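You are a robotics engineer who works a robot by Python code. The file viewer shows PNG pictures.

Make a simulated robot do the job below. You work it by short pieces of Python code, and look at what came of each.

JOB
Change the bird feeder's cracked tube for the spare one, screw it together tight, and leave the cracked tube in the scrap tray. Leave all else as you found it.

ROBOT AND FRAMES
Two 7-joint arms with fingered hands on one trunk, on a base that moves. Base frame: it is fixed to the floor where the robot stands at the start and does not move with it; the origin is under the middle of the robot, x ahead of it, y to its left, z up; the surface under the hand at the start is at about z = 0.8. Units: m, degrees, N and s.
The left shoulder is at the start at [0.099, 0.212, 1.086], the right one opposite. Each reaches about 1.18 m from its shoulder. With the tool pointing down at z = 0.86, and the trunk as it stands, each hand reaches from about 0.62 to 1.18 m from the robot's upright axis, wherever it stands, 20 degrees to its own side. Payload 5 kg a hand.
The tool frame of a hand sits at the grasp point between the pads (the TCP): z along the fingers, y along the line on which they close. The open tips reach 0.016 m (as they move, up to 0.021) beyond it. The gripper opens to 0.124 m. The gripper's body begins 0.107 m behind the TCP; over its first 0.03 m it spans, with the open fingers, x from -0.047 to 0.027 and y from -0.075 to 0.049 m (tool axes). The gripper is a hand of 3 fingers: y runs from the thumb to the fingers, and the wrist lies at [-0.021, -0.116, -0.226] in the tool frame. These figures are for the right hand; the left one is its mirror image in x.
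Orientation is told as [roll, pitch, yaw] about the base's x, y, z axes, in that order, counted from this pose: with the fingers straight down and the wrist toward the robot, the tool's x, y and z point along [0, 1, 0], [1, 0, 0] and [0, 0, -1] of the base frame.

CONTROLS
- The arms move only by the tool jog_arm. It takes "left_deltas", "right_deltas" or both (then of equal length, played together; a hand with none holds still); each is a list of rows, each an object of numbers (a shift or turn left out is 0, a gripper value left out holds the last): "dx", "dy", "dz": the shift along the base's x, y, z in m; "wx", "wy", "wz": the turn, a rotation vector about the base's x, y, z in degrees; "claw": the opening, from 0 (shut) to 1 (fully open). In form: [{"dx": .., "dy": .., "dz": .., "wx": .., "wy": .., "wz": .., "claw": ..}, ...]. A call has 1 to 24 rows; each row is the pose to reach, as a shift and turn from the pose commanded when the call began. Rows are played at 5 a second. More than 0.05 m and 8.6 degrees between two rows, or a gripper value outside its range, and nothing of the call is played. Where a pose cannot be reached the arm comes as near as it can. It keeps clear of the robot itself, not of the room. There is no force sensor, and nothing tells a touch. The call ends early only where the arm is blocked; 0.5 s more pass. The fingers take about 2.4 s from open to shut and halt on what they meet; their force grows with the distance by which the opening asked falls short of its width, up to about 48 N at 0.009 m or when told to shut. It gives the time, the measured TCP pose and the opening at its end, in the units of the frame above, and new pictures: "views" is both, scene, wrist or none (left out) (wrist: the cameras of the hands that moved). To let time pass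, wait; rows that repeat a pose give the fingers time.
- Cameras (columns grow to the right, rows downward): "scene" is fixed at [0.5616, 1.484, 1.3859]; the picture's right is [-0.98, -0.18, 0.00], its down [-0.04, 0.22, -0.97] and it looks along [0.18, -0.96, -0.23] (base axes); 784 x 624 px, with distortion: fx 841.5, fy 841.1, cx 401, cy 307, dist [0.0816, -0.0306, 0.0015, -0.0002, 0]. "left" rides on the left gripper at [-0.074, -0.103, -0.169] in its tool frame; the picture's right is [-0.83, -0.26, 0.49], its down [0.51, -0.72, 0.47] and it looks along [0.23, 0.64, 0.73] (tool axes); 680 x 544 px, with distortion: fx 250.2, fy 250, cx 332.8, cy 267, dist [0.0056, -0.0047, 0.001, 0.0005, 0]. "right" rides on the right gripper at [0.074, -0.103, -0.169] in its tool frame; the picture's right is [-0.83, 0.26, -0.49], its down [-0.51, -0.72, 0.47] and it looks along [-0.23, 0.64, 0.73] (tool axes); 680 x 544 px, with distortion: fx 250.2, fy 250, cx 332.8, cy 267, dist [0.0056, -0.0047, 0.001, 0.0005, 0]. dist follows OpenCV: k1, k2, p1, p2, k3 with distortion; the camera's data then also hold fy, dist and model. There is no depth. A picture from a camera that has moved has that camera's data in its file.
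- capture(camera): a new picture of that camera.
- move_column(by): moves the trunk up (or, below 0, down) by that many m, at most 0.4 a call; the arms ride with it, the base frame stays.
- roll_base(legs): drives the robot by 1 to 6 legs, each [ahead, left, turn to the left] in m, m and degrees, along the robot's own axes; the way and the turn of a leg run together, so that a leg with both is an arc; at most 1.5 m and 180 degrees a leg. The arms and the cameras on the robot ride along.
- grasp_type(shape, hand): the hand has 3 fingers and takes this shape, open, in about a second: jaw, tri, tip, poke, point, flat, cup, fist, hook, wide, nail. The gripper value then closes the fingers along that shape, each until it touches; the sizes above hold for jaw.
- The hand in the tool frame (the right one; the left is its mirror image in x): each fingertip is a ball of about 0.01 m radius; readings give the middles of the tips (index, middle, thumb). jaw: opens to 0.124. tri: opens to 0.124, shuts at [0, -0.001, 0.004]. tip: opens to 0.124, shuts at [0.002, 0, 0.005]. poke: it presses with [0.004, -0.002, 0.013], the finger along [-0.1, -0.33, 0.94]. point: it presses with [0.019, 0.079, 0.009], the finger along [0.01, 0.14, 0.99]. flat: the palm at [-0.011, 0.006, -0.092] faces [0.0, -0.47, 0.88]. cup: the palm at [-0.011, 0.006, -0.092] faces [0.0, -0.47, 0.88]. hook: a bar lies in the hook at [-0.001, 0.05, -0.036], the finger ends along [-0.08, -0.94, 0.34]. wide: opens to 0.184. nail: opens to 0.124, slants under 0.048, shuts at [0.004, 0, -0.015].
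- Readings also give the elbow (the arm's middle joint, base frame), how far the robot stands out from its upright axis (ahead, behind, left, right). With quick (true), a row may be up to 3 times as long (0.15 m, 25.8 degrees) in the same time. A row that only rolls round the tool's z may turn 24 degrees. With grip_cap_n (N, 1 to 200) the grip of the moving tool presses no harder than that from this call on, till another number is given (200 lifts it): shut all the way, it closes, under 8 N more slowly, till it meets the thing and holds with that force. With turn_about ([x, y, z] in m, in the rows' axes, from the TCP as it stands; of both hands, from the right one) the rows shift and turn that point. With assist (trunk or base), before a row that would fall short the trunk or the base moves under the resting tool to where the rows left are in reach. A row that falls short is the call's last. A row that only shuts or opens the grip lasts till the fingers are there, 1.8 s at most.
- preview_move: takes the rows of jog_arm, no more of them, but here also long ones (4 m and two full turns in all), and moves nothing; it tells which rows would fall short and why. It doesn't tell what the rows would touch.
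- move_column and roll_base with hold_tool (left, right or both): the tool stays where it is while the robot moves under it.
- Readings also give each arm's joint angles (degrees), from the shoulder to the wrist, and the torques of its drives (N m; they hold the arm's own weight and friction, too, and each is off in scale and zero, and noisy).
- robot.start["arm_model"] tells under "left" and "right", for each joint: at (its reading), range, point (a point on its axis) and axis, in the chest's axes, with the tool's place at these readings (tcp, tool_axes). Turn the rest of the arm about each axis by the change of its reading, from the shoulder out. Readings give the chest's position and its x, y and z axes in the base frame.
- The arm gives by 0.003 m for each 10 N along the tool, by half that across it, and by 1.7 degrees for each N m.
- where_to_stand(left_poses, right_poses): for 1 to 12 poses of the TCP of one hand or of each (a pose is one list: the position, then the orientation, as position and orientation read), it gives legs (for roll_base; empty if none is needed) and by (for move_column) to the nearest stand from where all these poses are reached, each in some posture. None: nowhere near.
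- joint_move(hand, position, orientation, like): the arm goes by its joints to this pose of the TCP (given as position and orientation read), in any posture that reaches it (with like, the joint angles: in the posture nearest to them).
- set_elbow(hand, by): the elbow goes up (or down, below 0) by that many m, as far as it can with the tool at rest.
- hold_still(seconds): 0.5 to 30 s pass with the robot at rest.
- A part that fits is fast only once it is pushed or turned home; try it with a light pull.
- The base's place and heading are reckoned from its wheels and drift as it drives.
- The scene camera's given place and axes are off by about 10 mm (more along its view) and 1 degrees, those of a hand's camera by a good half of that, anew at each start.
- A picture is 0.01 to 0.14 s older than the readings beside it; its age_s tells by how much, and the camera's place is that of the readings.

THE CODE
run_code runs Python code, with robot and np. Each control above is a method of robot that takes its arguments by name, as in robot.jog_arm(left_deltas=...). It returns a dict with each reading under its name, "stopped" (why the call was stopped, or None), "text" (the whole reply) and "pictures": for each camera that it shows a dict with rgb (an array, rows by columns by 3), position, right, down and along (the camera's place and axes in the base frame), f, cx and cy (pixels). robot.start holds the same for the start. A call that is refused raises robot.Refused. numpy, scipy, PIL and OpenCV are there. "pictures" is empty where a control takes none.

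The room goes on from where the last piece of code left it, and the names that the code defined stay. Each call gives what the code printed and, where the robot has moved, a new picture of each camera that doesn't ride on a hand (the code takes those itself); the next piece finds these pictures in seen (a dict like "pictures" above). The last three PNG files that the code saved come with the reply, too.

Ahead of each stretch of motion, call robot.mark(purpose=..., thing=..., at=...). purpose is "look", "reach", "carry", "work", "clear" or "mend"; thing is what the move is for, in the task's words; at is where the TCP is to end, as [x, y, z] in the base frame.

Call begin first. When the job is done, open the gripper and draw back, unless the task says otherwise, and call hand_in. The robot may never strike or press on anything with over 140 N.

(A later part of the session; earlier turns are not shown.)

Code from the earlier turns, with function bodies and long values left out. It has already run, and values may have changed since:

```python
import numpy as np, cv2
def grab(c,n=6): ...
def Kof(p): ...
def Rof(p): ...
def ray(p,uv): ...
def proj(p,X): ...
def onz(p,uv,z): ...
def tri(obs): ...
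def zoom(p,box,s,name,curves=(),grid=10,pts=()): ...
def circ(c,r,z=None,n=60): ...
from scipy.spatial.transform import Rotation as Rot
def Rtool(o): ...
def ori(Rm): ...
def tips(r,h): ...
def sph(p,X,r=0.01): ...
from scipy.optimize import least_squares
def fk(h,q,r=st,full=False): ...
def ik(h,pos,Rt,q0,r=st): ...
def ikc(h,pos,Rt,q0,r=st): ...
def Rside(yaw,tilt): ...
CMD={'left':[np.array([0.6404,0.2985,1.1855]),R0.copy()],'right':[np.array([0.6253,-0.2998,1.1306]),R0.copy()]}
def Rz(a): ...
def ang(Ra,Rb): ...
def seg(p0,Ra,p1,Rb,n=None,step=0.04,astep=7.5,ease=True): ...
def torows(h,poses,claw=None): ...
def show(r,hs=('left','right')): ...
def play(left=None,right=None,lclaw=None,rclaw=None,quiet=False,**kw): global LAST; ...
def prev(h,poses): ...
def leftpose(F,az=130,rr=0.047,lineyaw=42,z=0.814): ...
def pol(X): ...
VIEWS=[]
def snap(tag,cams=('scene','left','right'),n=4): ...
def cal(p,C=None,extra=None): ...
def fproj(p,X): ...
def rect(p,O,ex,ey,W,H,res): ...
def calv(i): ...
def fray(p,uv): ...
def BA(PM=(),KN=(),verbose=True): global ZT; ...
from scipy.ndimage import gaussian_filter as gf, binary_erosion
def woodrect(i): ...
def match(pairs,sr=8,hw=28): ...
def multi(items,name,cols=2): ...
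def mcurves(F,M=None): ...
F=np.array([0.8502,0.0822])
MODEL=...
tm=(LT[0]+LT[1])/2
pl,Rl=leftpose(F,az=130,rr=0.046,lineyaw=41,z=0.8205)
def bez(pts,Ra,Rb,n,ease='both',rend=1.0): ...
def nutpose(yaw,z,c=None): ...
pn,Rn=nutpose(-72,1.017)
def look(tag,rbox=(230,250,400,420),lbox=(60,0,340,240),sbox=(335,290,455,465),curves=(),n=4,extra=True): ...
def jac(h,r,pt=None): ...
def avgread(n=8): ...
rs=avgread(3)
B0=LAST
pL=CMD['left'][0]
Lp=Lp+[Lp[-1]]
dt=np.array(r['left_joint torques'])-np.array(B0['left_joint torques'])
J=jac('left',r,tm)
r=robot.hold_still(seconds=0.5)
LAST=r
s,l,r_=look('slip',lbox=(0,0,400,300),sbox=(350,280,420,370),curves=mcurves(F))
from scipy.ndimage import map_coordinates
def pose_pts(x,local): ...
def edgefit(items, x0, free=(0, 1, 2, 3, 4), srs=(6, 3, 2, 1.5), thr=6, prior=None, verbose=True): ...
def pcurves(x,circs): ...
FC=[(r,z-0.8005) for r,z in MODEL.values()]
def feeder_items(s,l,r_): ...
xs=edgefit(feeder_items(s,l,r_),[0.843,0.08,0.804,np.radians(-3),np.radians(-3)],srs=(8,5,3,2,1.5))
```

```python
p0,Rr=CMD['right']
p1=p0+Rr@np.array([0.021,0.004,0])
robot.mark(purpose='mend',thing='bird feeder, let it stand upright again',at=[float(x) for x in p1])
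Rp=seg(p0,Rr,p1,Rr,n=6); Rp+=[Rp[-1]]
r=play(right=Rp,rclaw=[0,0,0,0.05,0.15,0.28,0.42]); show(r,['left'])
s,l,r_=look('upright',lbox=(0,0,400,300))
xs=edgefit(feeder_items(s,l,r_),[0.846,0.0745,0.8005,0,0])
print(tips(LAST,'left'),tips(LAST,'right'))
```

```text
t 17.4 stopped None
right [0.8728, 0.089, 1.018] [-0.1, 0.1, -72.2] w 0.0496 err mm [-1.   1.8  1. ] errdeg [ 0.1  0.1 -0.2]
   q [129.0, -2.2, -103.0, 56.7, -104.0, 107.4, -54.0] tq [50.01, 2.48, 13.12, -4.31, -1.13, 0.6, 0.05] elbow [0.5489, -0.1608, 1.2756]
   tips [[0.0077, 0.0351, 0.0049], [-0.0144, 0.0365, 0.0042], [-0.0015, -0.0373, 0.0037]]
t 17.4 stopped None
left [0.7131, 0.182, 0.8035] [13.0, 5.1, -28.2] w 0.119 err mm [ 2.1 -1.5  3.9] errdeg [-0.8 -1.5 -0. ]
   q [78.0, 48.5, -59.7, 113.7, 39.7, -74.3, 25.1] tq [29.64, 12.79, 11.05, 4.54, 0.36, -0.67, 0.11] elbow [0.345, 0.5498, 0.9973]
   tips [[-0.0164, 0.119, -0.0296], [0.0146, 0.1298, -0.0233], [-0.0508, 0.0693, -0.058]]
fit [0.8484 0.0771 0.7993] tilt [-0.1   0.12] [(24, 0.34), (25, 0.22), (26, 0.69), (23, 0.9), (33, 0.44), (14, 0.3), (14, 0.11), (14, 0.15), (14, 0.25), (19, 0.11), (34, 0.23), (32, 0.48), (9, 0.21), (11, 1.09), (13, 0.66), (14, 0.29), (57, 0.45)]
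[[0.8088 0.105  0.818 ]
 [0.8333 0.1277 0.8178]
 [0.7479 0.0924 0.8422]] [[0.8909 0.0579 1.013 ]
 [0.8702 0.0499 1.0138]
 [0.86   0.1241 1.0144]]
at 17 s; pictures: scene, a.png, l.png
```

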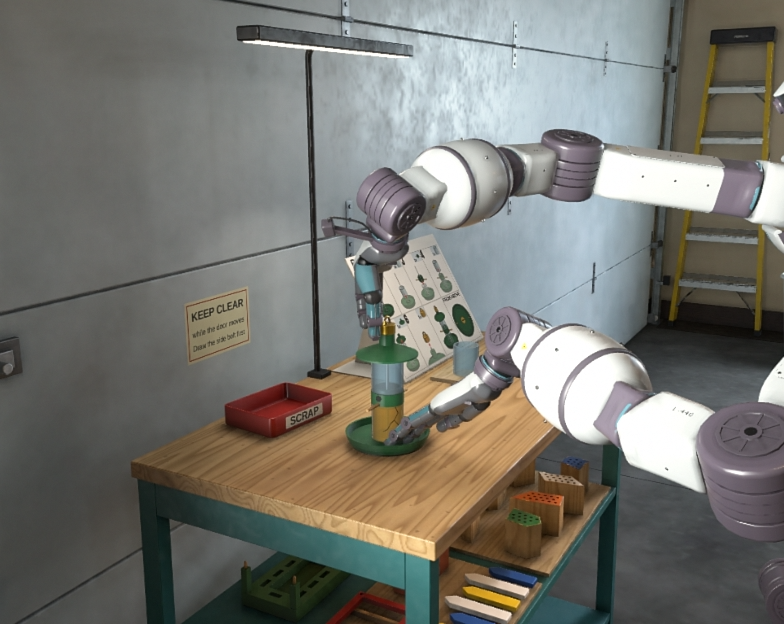

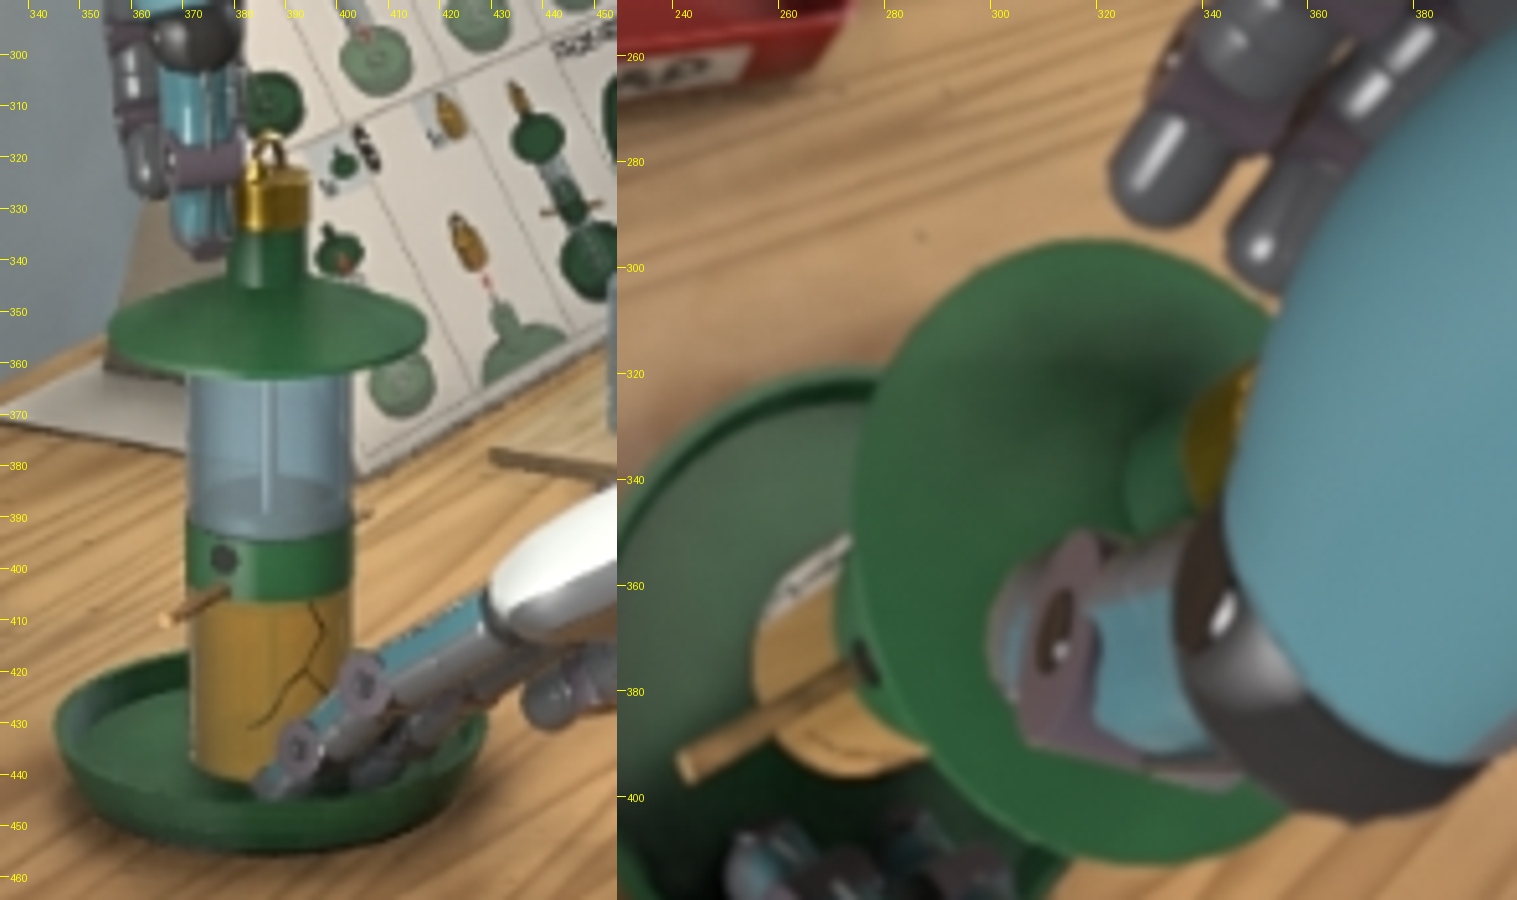

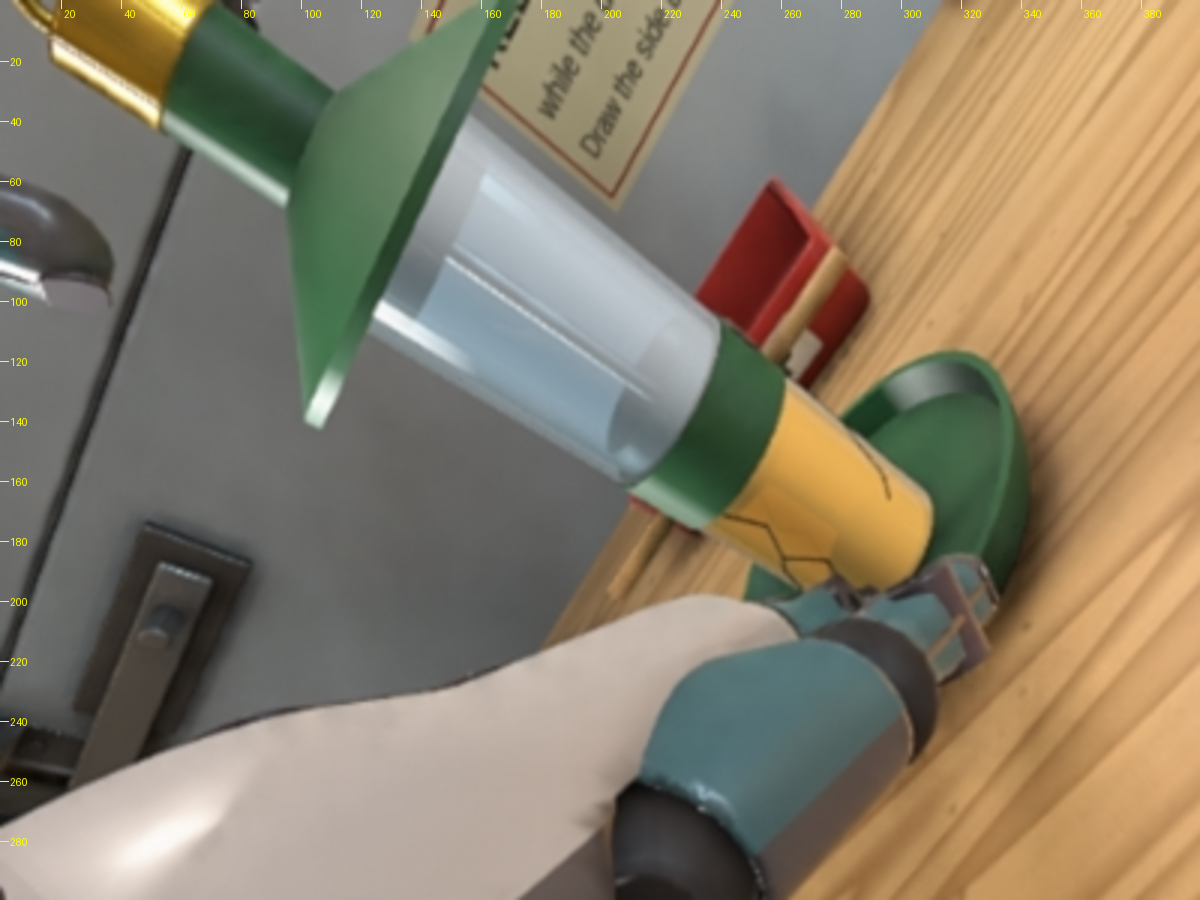

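```python
F=np.array([0.8484,0.0771])
pL,RL=CMD['left']
pL2=pL+np.array([0.0005,-0.0004,-0.004]); RL2=Rot.from_rotvec(np.radians([0.9,1.6,0])).as_matrix()@RL
NO=np.array([0.001,0.0005,0])
pn,Rn=nutpose(-72,1.0145)
robot.mark(purpose='mend',thing='cap nut of the bird feeder, grip it anew',at=[float(x) for x in pn])
Lp=seg(pL,RL,pL2,RL2,n=6)
Rp=bez([CMD['right'][0],CMD['right'][0]+[-0.004,-0.012,0],pn],CMD['right'][1],Rn,6)
r=play(left=Lp,right=Rp,rclaw=[0.42,0.42,0.42,0.42,0.38,0.35])
dt=np.array(r['left_joint torques'])-np.array(B0['left_joint torques'])
J=jac('left',r,tm); print('left F on hand',np.linalg.lstsq(J[:3].T,-dt,rcond=None)[0],dt)
s,l,r_=look('atnut2',lbox=(0,0,400,300))
xs=edgefit(feeder_items(s,l,r_),[*F,0.8005,0,0])
def intool(X,r=None,h='right'):
    r=r or LAST; return (np.array(X)-r[h+'_position'])@Rtool(r[h+'_orientation'])
xr=edgefit([(r_,0.055,0.1655,(0,360))],[*F,0.8005,0,0],free=(0,1))
print('nut in tool',intool(pose_pts(xs,np.array([[0,0,0.2105]]))),intool(pose_pts(xr,np.array([[0,0,0.2105]]))))
```

```text
t 19.3 stopped None
left [0.7131, 0.1827, 0.8022] [13.1, 5.3, -28.0] w 0.119 err mm [ 1.6 -0.4  6.6] errdeg [-1.5 -3.   0.1]
   q [77.5, 48.2, -60.1, 113.2, 39.3, -74.1, 25.2] tq [25.39, 10.84, 7.63, 3.45, 1.16, -1.18, -0.14] elbow [0.346, 0.5494, 0.9975]
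   tips [[-0.0155, 0.1194, -0.0314], [0.016, 0.1312, -0.0258], [-0.0508, 0.0693, -0.058]]
right [0.8458, 0.0779, 1.0144] [0.0, -0.1, -72.0] w 0.042 err mm [-1.5  0.6 -0.1] errdeg [-0.1 -0.   0. ]
   q [129.0, 1.2, -103.1, 64.6, -102.8, 108.2, -49.3] tq [48.55, 1.82, 14.4, -4.53, -1.06, 0.77, -0.1] elbow [0.5514, -0.1876, 1.2875]
   tips [[0.0075, 0.0309, 0.0054], [-0.0145, 0.0319, 0.005], [0.0003, -0.0329, 0.004]]
left F on hand [1.8839 0.549  9.4673] [-7.38  0.24 -7.05 -1.82  1.66 -1.29 -0.19]
fit [0.8484 0.0764 0.7998] tilt [0.04 0.  ] [(23, 0.09), (25, 0.25), (30, 0.23), (32, 0.51), (33, 0.17), (14, 0.06), (14, 0.07), (14, 0.3), (14, 0.18), (19, 0.8), (33, 0.17), (34, 0.29), (10, 0.6), (14, 0.38), (14, 0.06), (14, 0.24), (43, 0.46)]
fit [0.8487 0.0785 0.8005] tilt [0. 0.] [(59, 0.18)]
nut in tool [[0.002  0.0024 0.0041]] [[0.0029 0.0003 0.0034]]
at 19 s; pictures: scene, a.png, l.png
```

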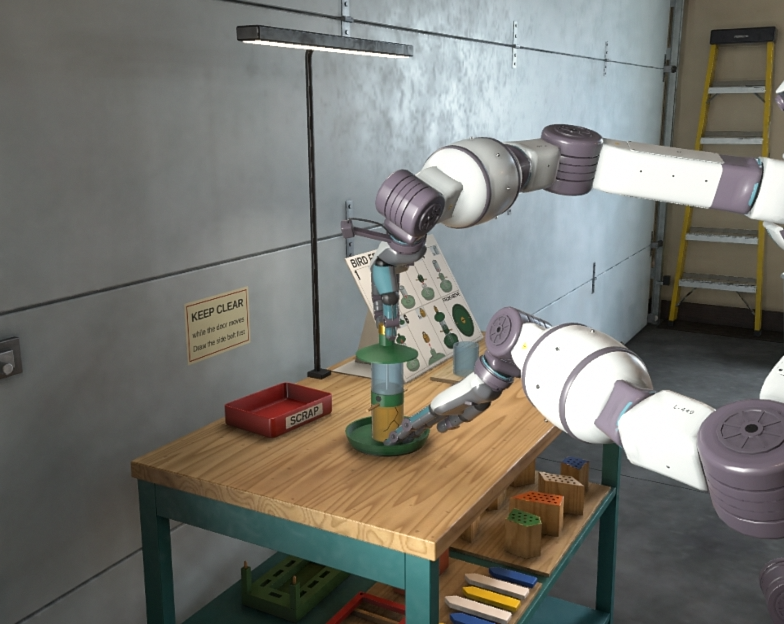

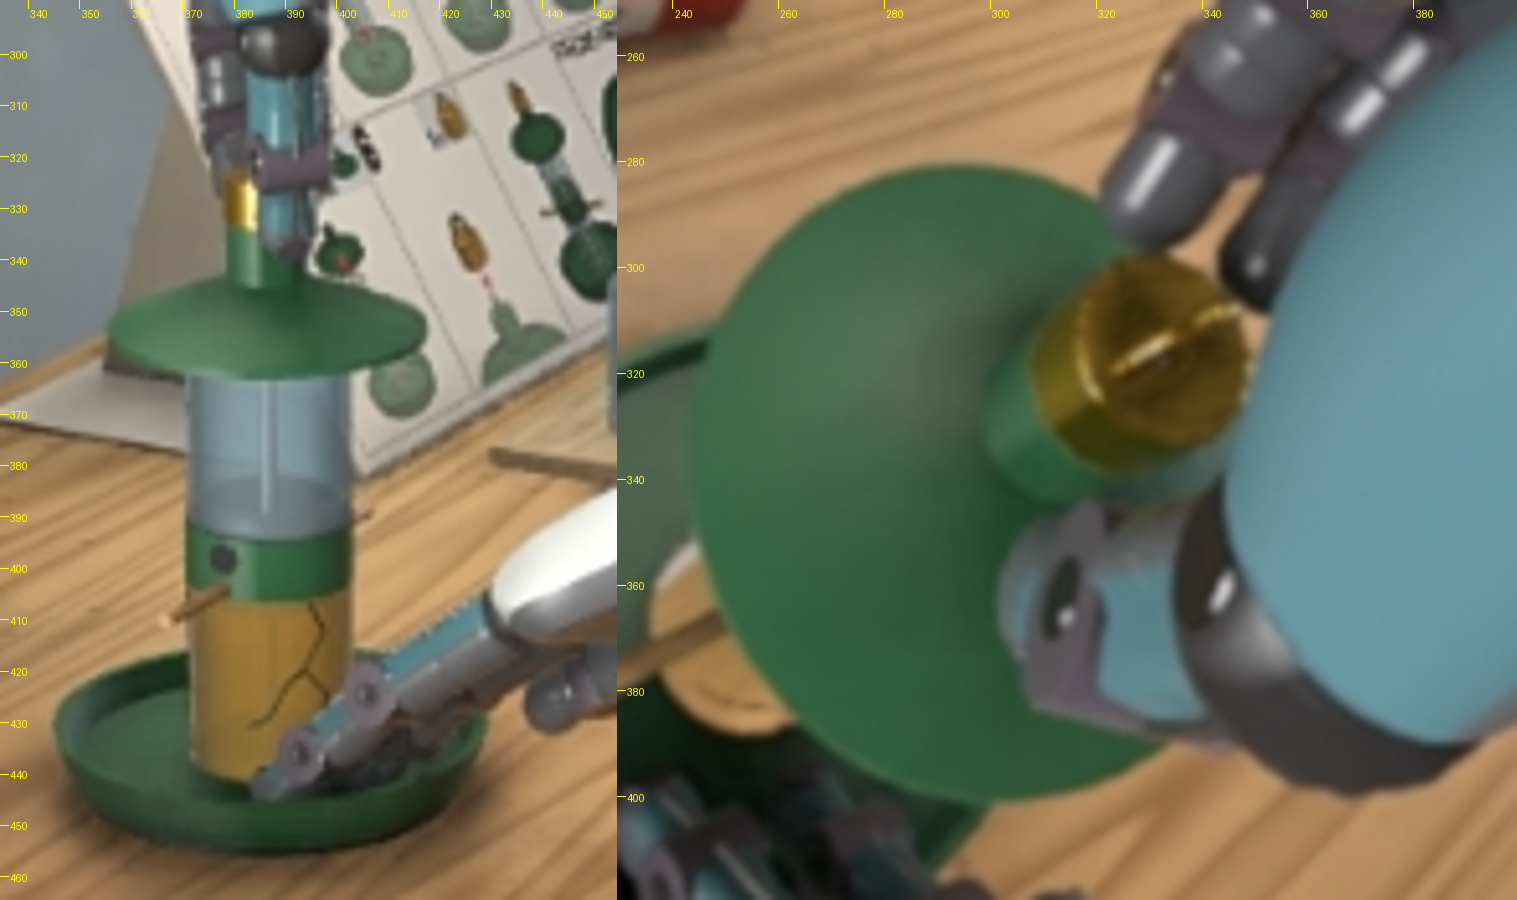

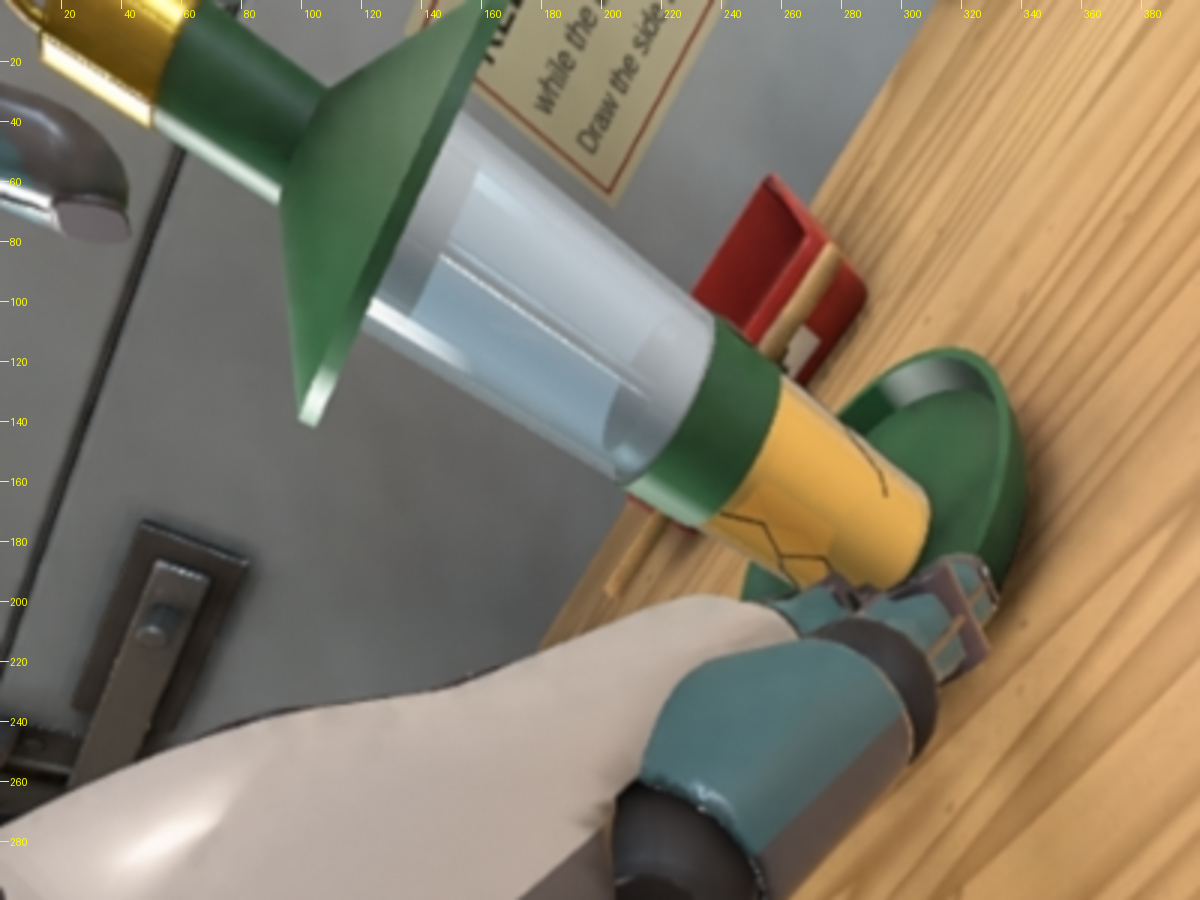

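```python
robot.mark(purpose='reach',thing='cap nut of the bird feeder',at=[float(x) for x in pn])
B1=LAST
r=play(right=[tuple(CMD['right'])],rclaw=[0.0],grip_cap_n=20)
s,l,r_=look('grip2',lbox=(0,0,400,300))
xs=edgefit(feeder_items(s,l,r_),[*F,0.8005,0,0])
```

```text
t 20.7 stopped None
right [0.8464, 0.0775, 1.0149] [0.0, 0.0, -72.1] w 0.0235 err mm [-0.9  0.2  0.4] errdeg [ 0.   0.  -0.1]
   q [129.0, 1.2, -103.1, 64.6, -102.8, 108.2, -49.3] tq [49.22, 1.6, 14.79, -3.8, -1.03, 0.37, -0.04] elbow [0.5514, -0.1876, 1.2875]
   tips [[0.0076, 0.0232, 0.0047], [-0.0153, 0.0174, 0.0051], [-0.0006, -0.0226, 0.0036]]
fit [0.8484 0.0763 0.7998] tilt [-0.02  0.03] [(23, 0.09), (25, 0.21), (31, 0.27), (32, 0.57), (33, 0.2), (14, 0.07), (14, 0.07), (14, 0.22), (14, 0.15), (19, 0.78), (33, 0.15), (35, 0.26), (10, 0.58), (14, 0.49), (14, 0.08), (14, 0.27), (56, 0.61)]
at 21 s; pictures: scene, a.png, l.png
```

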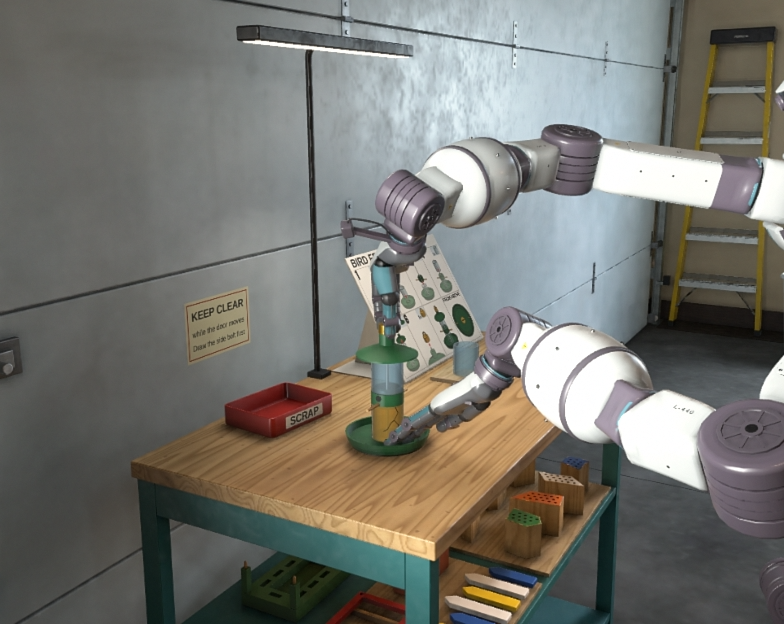

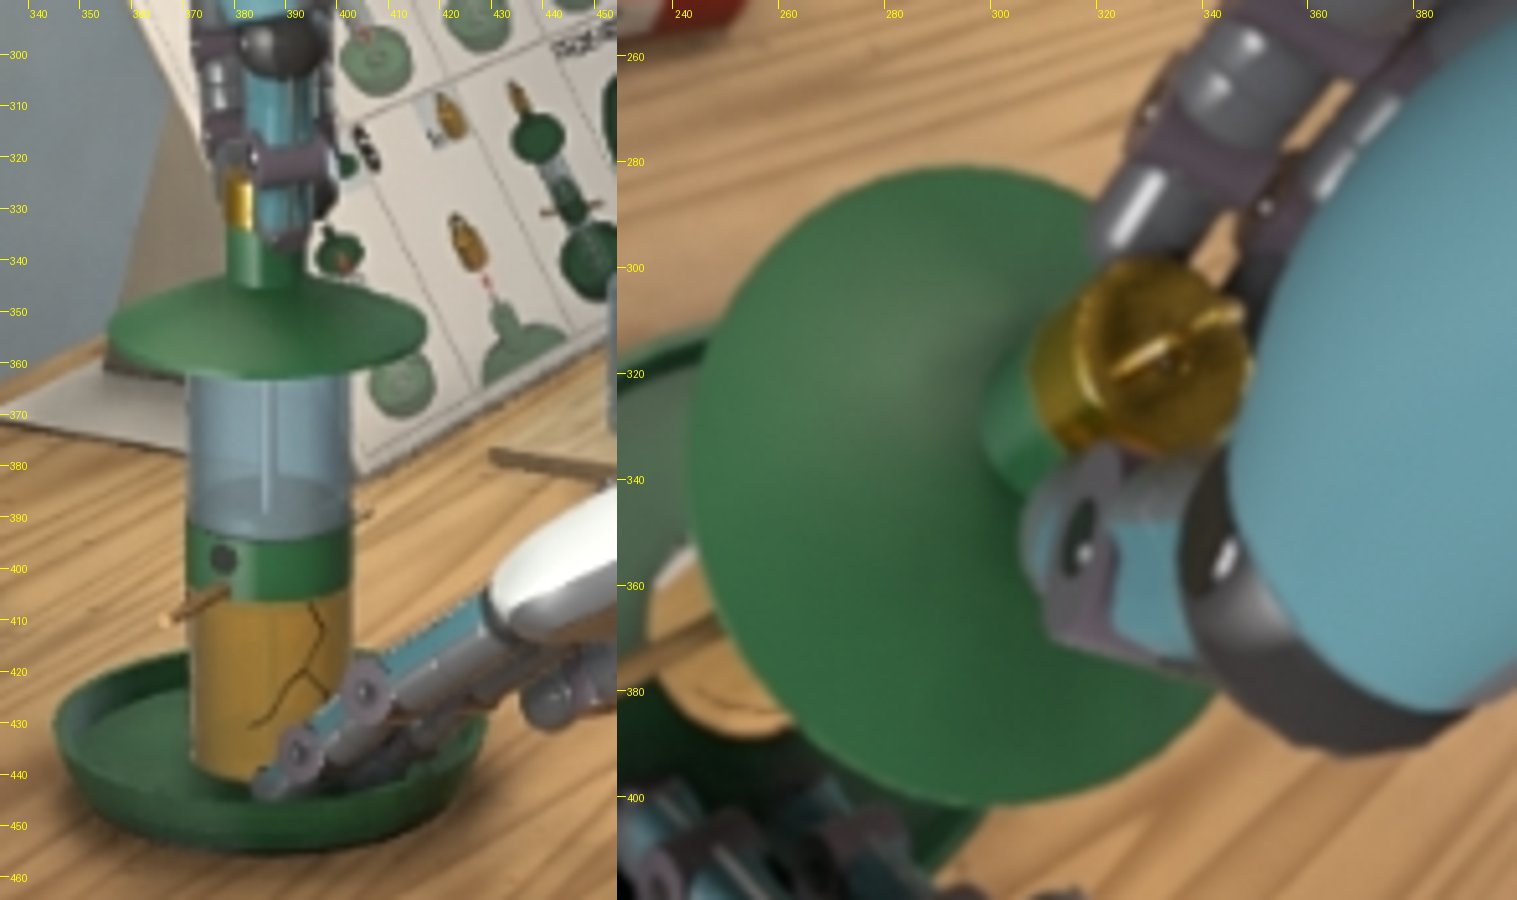

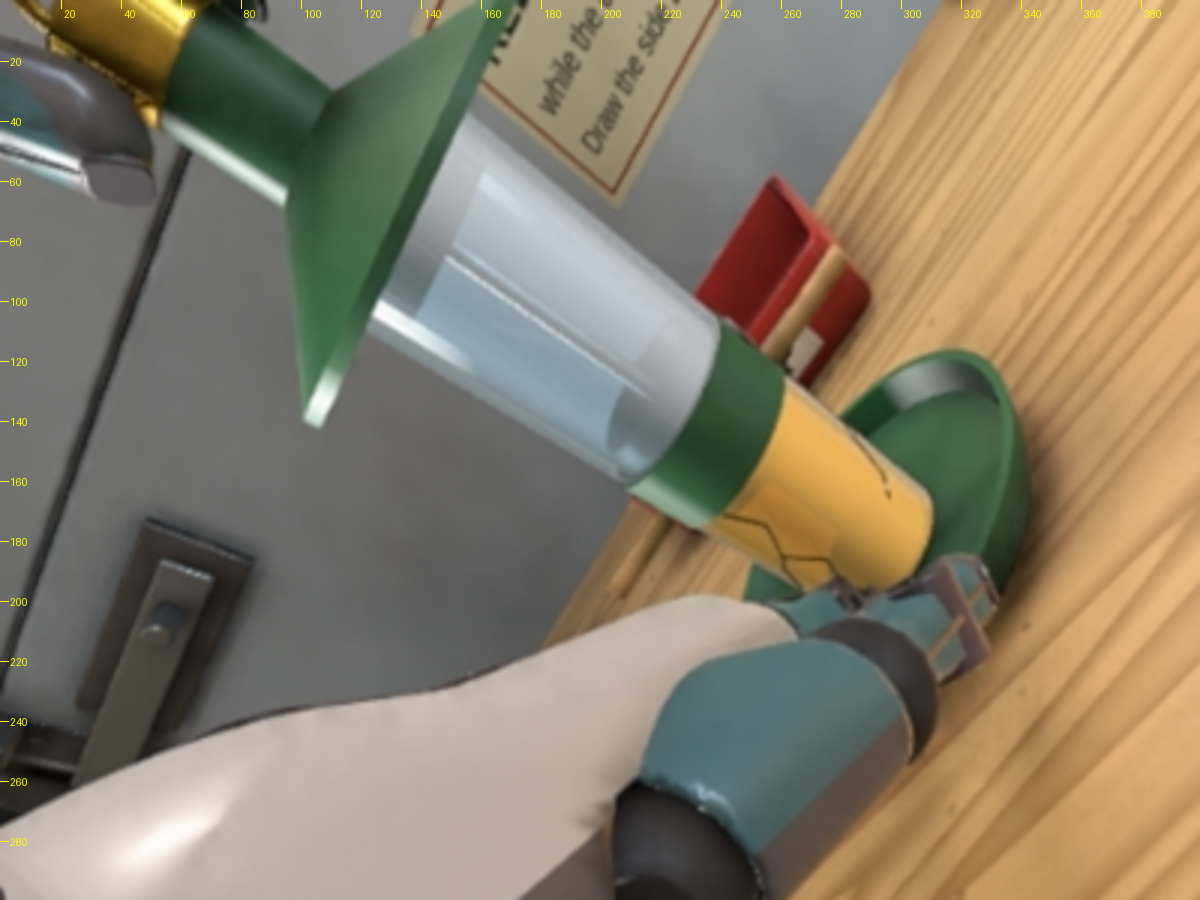

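```python
def nutarc(y0,y1,z0,z1,step=8.0,ease=False):
    n=int(np.ceil(abs(y1-y0)/step)); ts=np.arange(1,n+1)/n
    return [nutpose(y0+(y1-y0)*t,z0+(z1-z0)*t) for t in ts]
robot.mark(purpose='work',thing='cap nut of the bird feeder, unscrew it',at=[float(x) for x in nutpose(48,1.0145)[0]])
r=play(right=nutarc(-72,-42,1.0145,1.0145,step=6)); show(r,['left'])
s,l,r_=look('turn1',lbox=(0,0,400,300))
xs=edgefit(feeder_items(s,l,r_),[*F,0.8005,0,0])
```

```text
t 22.2 stopped None
right [0.8457, 0.0762, 1.0268] [0.1, -0.3, -42.1] w 0.018 err mm [-1.7 -0.5 12.3] errdeg [-0.1 -0.3 -0.1]
   q [131.8, 8.8, -103.9, 78.6, -110.1, 94.1, -69.2] tq [32.06, 0.47, 8.62, -3.22, 0.1, -1.26, 0.08] elbow [0.5441, -0.2492, 1.3059]
   tips [[0.0089, 0.0194, 0.0041], [-0.0164, 0.0104, 0.0031], [-0.0002, -0.0091, -0.0009]]
t 22.2 stopped None
left [0.7132, 0.1819, 0.803] [13.2, 5.6, -28.1] w 0.1192 err mm [ 1.7 -1.2  7.4] errdeg [-1.3 -2.8  0. ]
   q [77.6, 48.0, -60.1, 112.9, 39.5, -74.2, 25.0] tq [23.2, 11.71, 7.64, 4.49, 1.31, -1.46, -0.38] elbow [0.3436, 0.5451, 0.9985]
   tips [[-0.0159, 0.118, -0.0302], [0.0156, 0.1308, -0.0238], [-0.0508, 0.0693, -0.058]]
fit [0.8515 0.076  0.7985] tilt [-0.24 -0.03] [(24, 0.36), (25, 0.57), (23, 1.11), (16, 1.17), (33, 0.72), (14, 0.62), (14, 0.15), (14, 0.57), (14, 0.18), (19, 0.12), (34, 0.29), (33, 0.55), (10, 0.24), (14, 0.81), (14, 0.26), (14, 0.07), (67, 0.51)]
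at 22 s; pictures: scene, a.png, l.png
```

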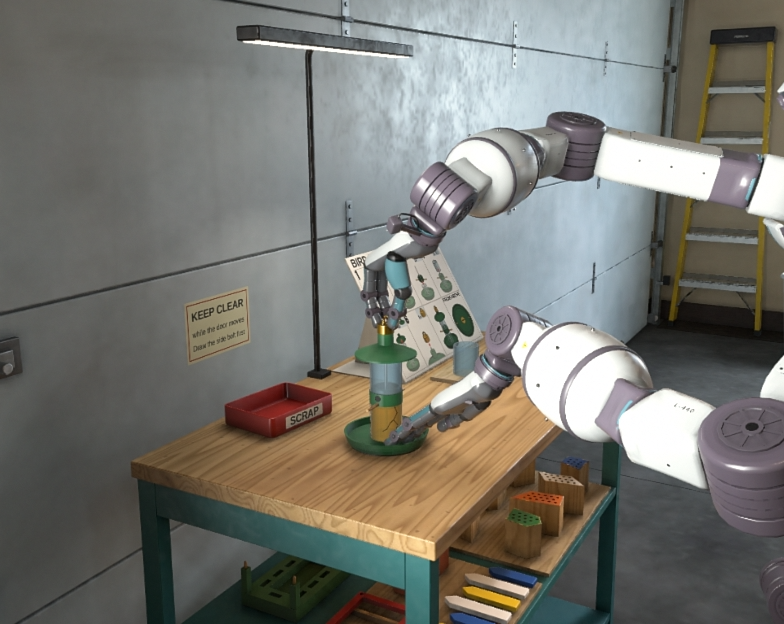

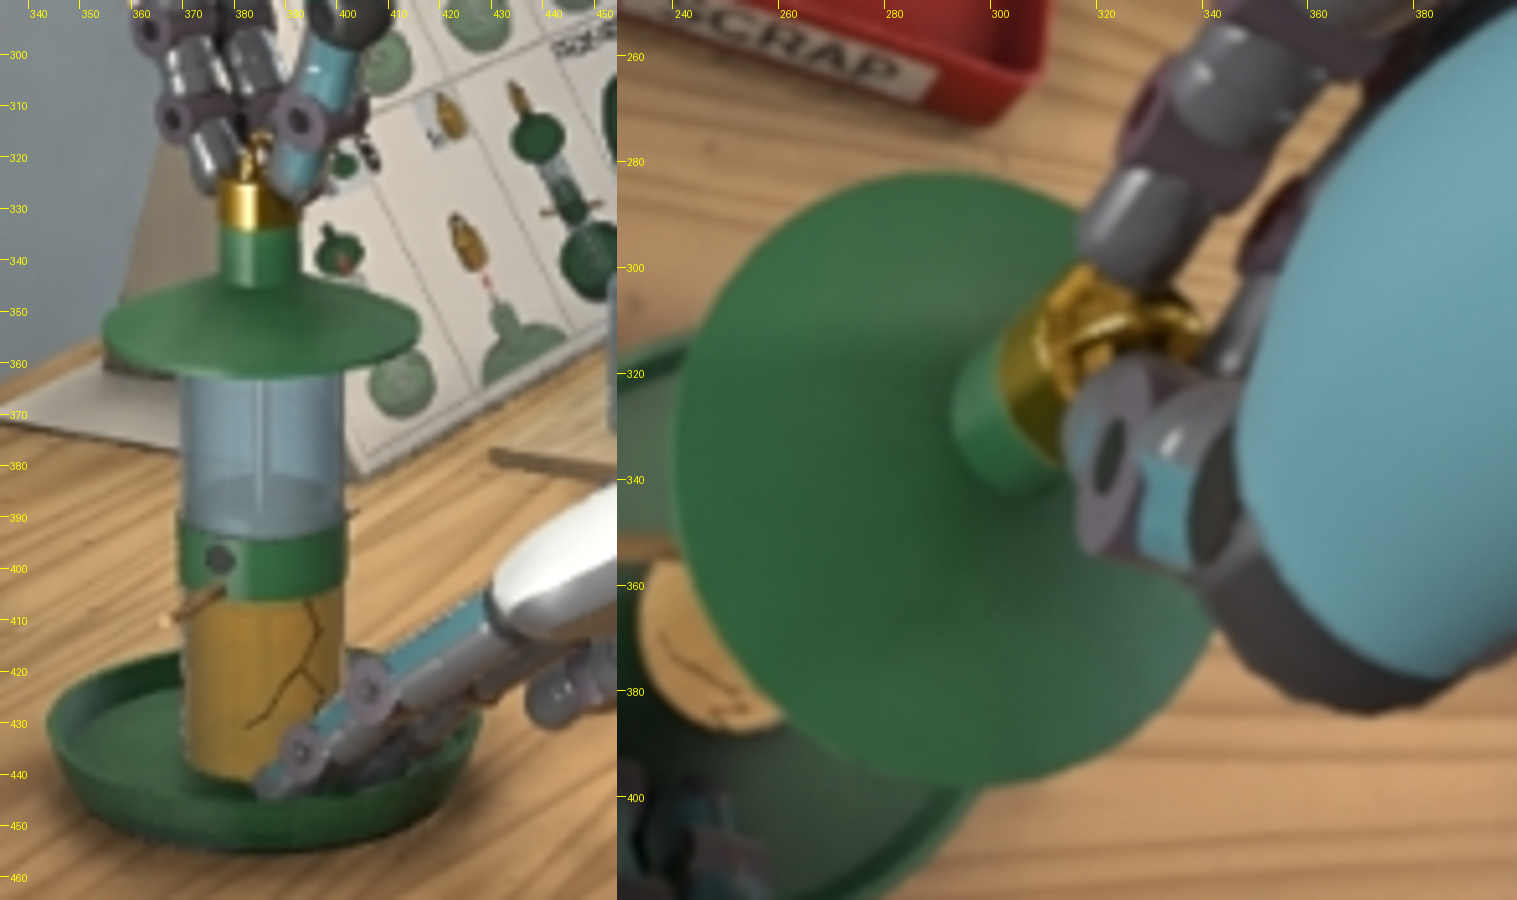

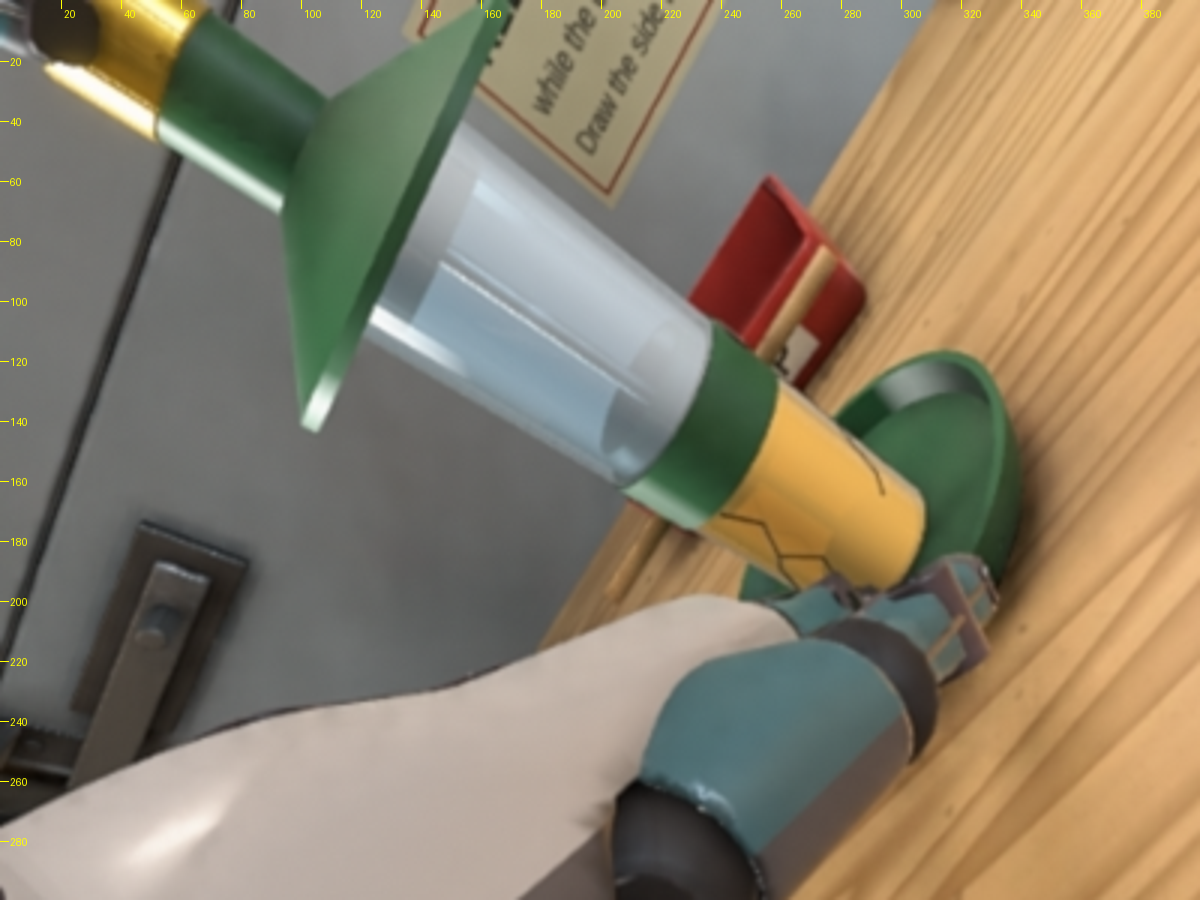

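```python
for v in VIEWS:
    if v['cam']=='scene': print(v['tag'],v['read']['chest position'],v['read']['trunk travel left (down, up)'],v['read']['right_position'],fk('right',v['read']['right_joint angles'],v['read'])[0])
def loopc(c,az,z0=1.019,a=0.0095,b=0.0135):
    t=np.linspace(0,np.pi,25); e=np.array([np.cos(np.radians(az)),np.sin(np.radians(az)),0])
    return np.array([c[0],c[1],z0])+a*np.cos(t)[:,None]*e+b*np.sin(t)[:,None]*np.array([0,0,1.])
def getv(tag,cam): return cal([v for v in VIEWS if v['tag']==tag and v['cam']==cam][-1])
c1=pose_pts(xs,np.array([[0,0,0.2195]]))[0]
g2=getv('grip2','right')
multi([(g2,(295,280,365,350),10,dict(curves=[loopc([0.8487,0.0785],69),circ([0.8487,0.0785],0.0148,1.019)])),(r_,(295,280,365,350),10,dict(curves=[loopc(c1,92),circ(c1,0.0148,1.019)])),
 (getv('grip2','scene'),(360,295,410,345),14,dict(curves=[sph(s,X) for X in tips(getv('grip2','scene')['read'],'right')])),(s,(360,295,410,345),14,dict(curves=[sph(s,X) for X in tips(LAST,'right')]))],'a.png')
```

```text
start [0.0828, -0.0004, 1.0984] [-0.275, 0.288] [0.6252, -0.3, 1.1315] [ 0.6256 -0.3002  1.1321]
flat [0.0599, -0.0009, 1.2196] [-0.405, 0.158] [0.6256, -0.2999, 1.1302] [ 0.6252 -0.3009  1.1318]
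hover [0.0604, 0.0002, 1.22] [-0.405, 0.158] [0.8456, 0.0923, 1.0852] [0.846  0.092  1.0849]
atnut [0.0605, 0.0002, 1.2204] [-0.405, 0.158] [0.8531, 0.0844, 1.0169] [0.8528 0.0849 1.0182]
gripnut [0.0604, 0.0001, 1.2205] [-0.405, 0.158] [0.8547, 0.0848, 1.0219] [0.8549 0.084  1.0223]
slip [0.0603, 0.0001, 1.2203] [-0.405, 0.158] [0.8528, 0.0839, 1.0174] [0.8543 0.0841 1.0188]
upright [0.0603, -0.0003, 1.2164] [-0.405, 0.158] [0.8728, 0.089, 1.018] [0.8737 0.088  1.017 ]
atnut2 [0.0587, 0.0002, 1.2215] [-0.405, 0.158] [0.8458, 0.0779, 1.0144] [0.8461 0.0782 1.0138]
grip2 [0.0588, -0.0001, 1.2215] [-0.405, 0.158] [0.8464, 0.0775, 1.0149] [0.8462 0.0779 1.0138]
turn1 [0.0562, -0.0012, 1.2217] [-0.405, 0.158] [0.8457, 0.0762, 1.0268] [0.8456 0.076  1.0254]
at 22 s; pictures: a.png
```

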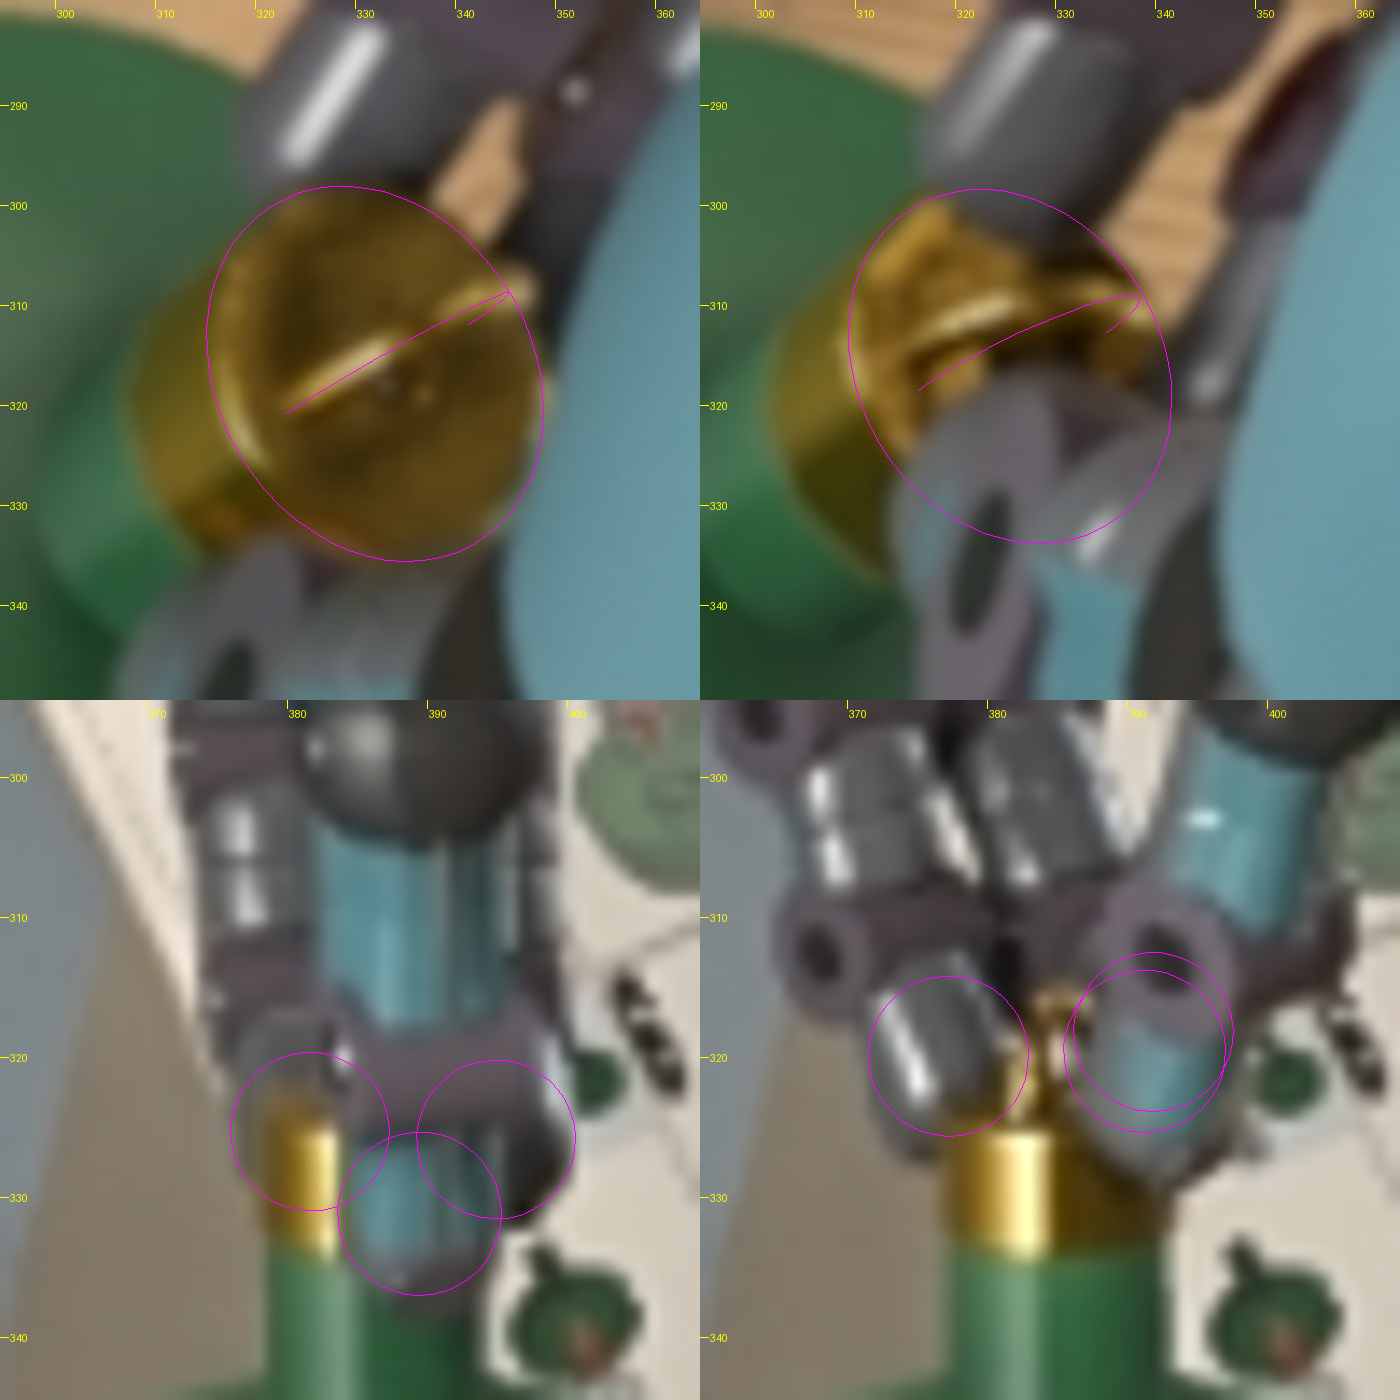

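```python
r=robot.hold_still(seconds=0.5); LAST=r; show(r); print(r['chest position'],r['chest axes'])
s,l,r_=look('turn1b',lbox=(0,0,400,300),sbox=(355,290,415,350),rbox=(280,265,380,365),curves=[sph(s,X) for X in tips(LAST,'right')])
print(tips(LAST,'right'))
xs=edgefit(feeder_items(s,l,r_),[*F,0.8005,0,0])
```

```text
t 22.8 stopped None
left [0.7128, 0.1824, 0.8029] [13.1, 5.4, -28.2] w 0.0 err mm [ 1.3 -0.7  7.3] errdeg [-1.5 -2.9 -0.1]
   q [77.6, 48.1, -60.1, 113.0, 39.5, -74.1, 25.0] tq [25.26, 12.08, 8.02, 2.82, 0.97, -1.25, -0.38] elbow [0.3472, 0.5455, 0.9973]
   tips [[-0.016, 0.1193, -0.0305], [0.0151, 0.131, -0.0235], [-0.0508, 0.0693, -0.058]]
right [0.8475, 0.0749, 1.0273] [0.4, -0.6, -42.0] w 0.0158 err mm [ 0.1 -1.8 12.8] errdeg [-0.1 -0.7  0. ]
   q [132.0, 8.9, -104.0, 78.8, -110.5, 94.1, -69.1] tq [31.47, -1.88, 9.19, -0.55, 1.43, -1.25, -0.21] elbow [0.545, -0.2547, 1.3097]
   tips [[0.0087, 0.0158, 0.0031], [-0.016, 0.0092, 0.0016], [0.0006, -0.0101, 0.0003]]
[0.0563, -0.0011, 1.2215] [[0.8743, 0.0003, -0.4854], [0.0001, 1.0, 0.0007], [0.4854, -0.0007, 0.8743]]
[[0.8651 0.0708 1.0244]
 [0.8437 0.0569 1.0257]
 [0.8404 0.0821 1.0269]]
fit [0.8511 0.0772 0.7992] tilt [-0.12 -0.11] [(24, 0.23), (25, 0.42), (29, 0.85), (20, 1.03), (32, 0.58), (14, 0.41), (14, 0.39), (14, 0.08), (14, 0.27), (19, 0.17), (35, 0.29), (35, 0.42), (13, 0.33), (14, 0.57), (14, 0.4), (14, 0.13), (70, 0.23)]
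at 23 s; pictures: scene, a.png, l.png
```

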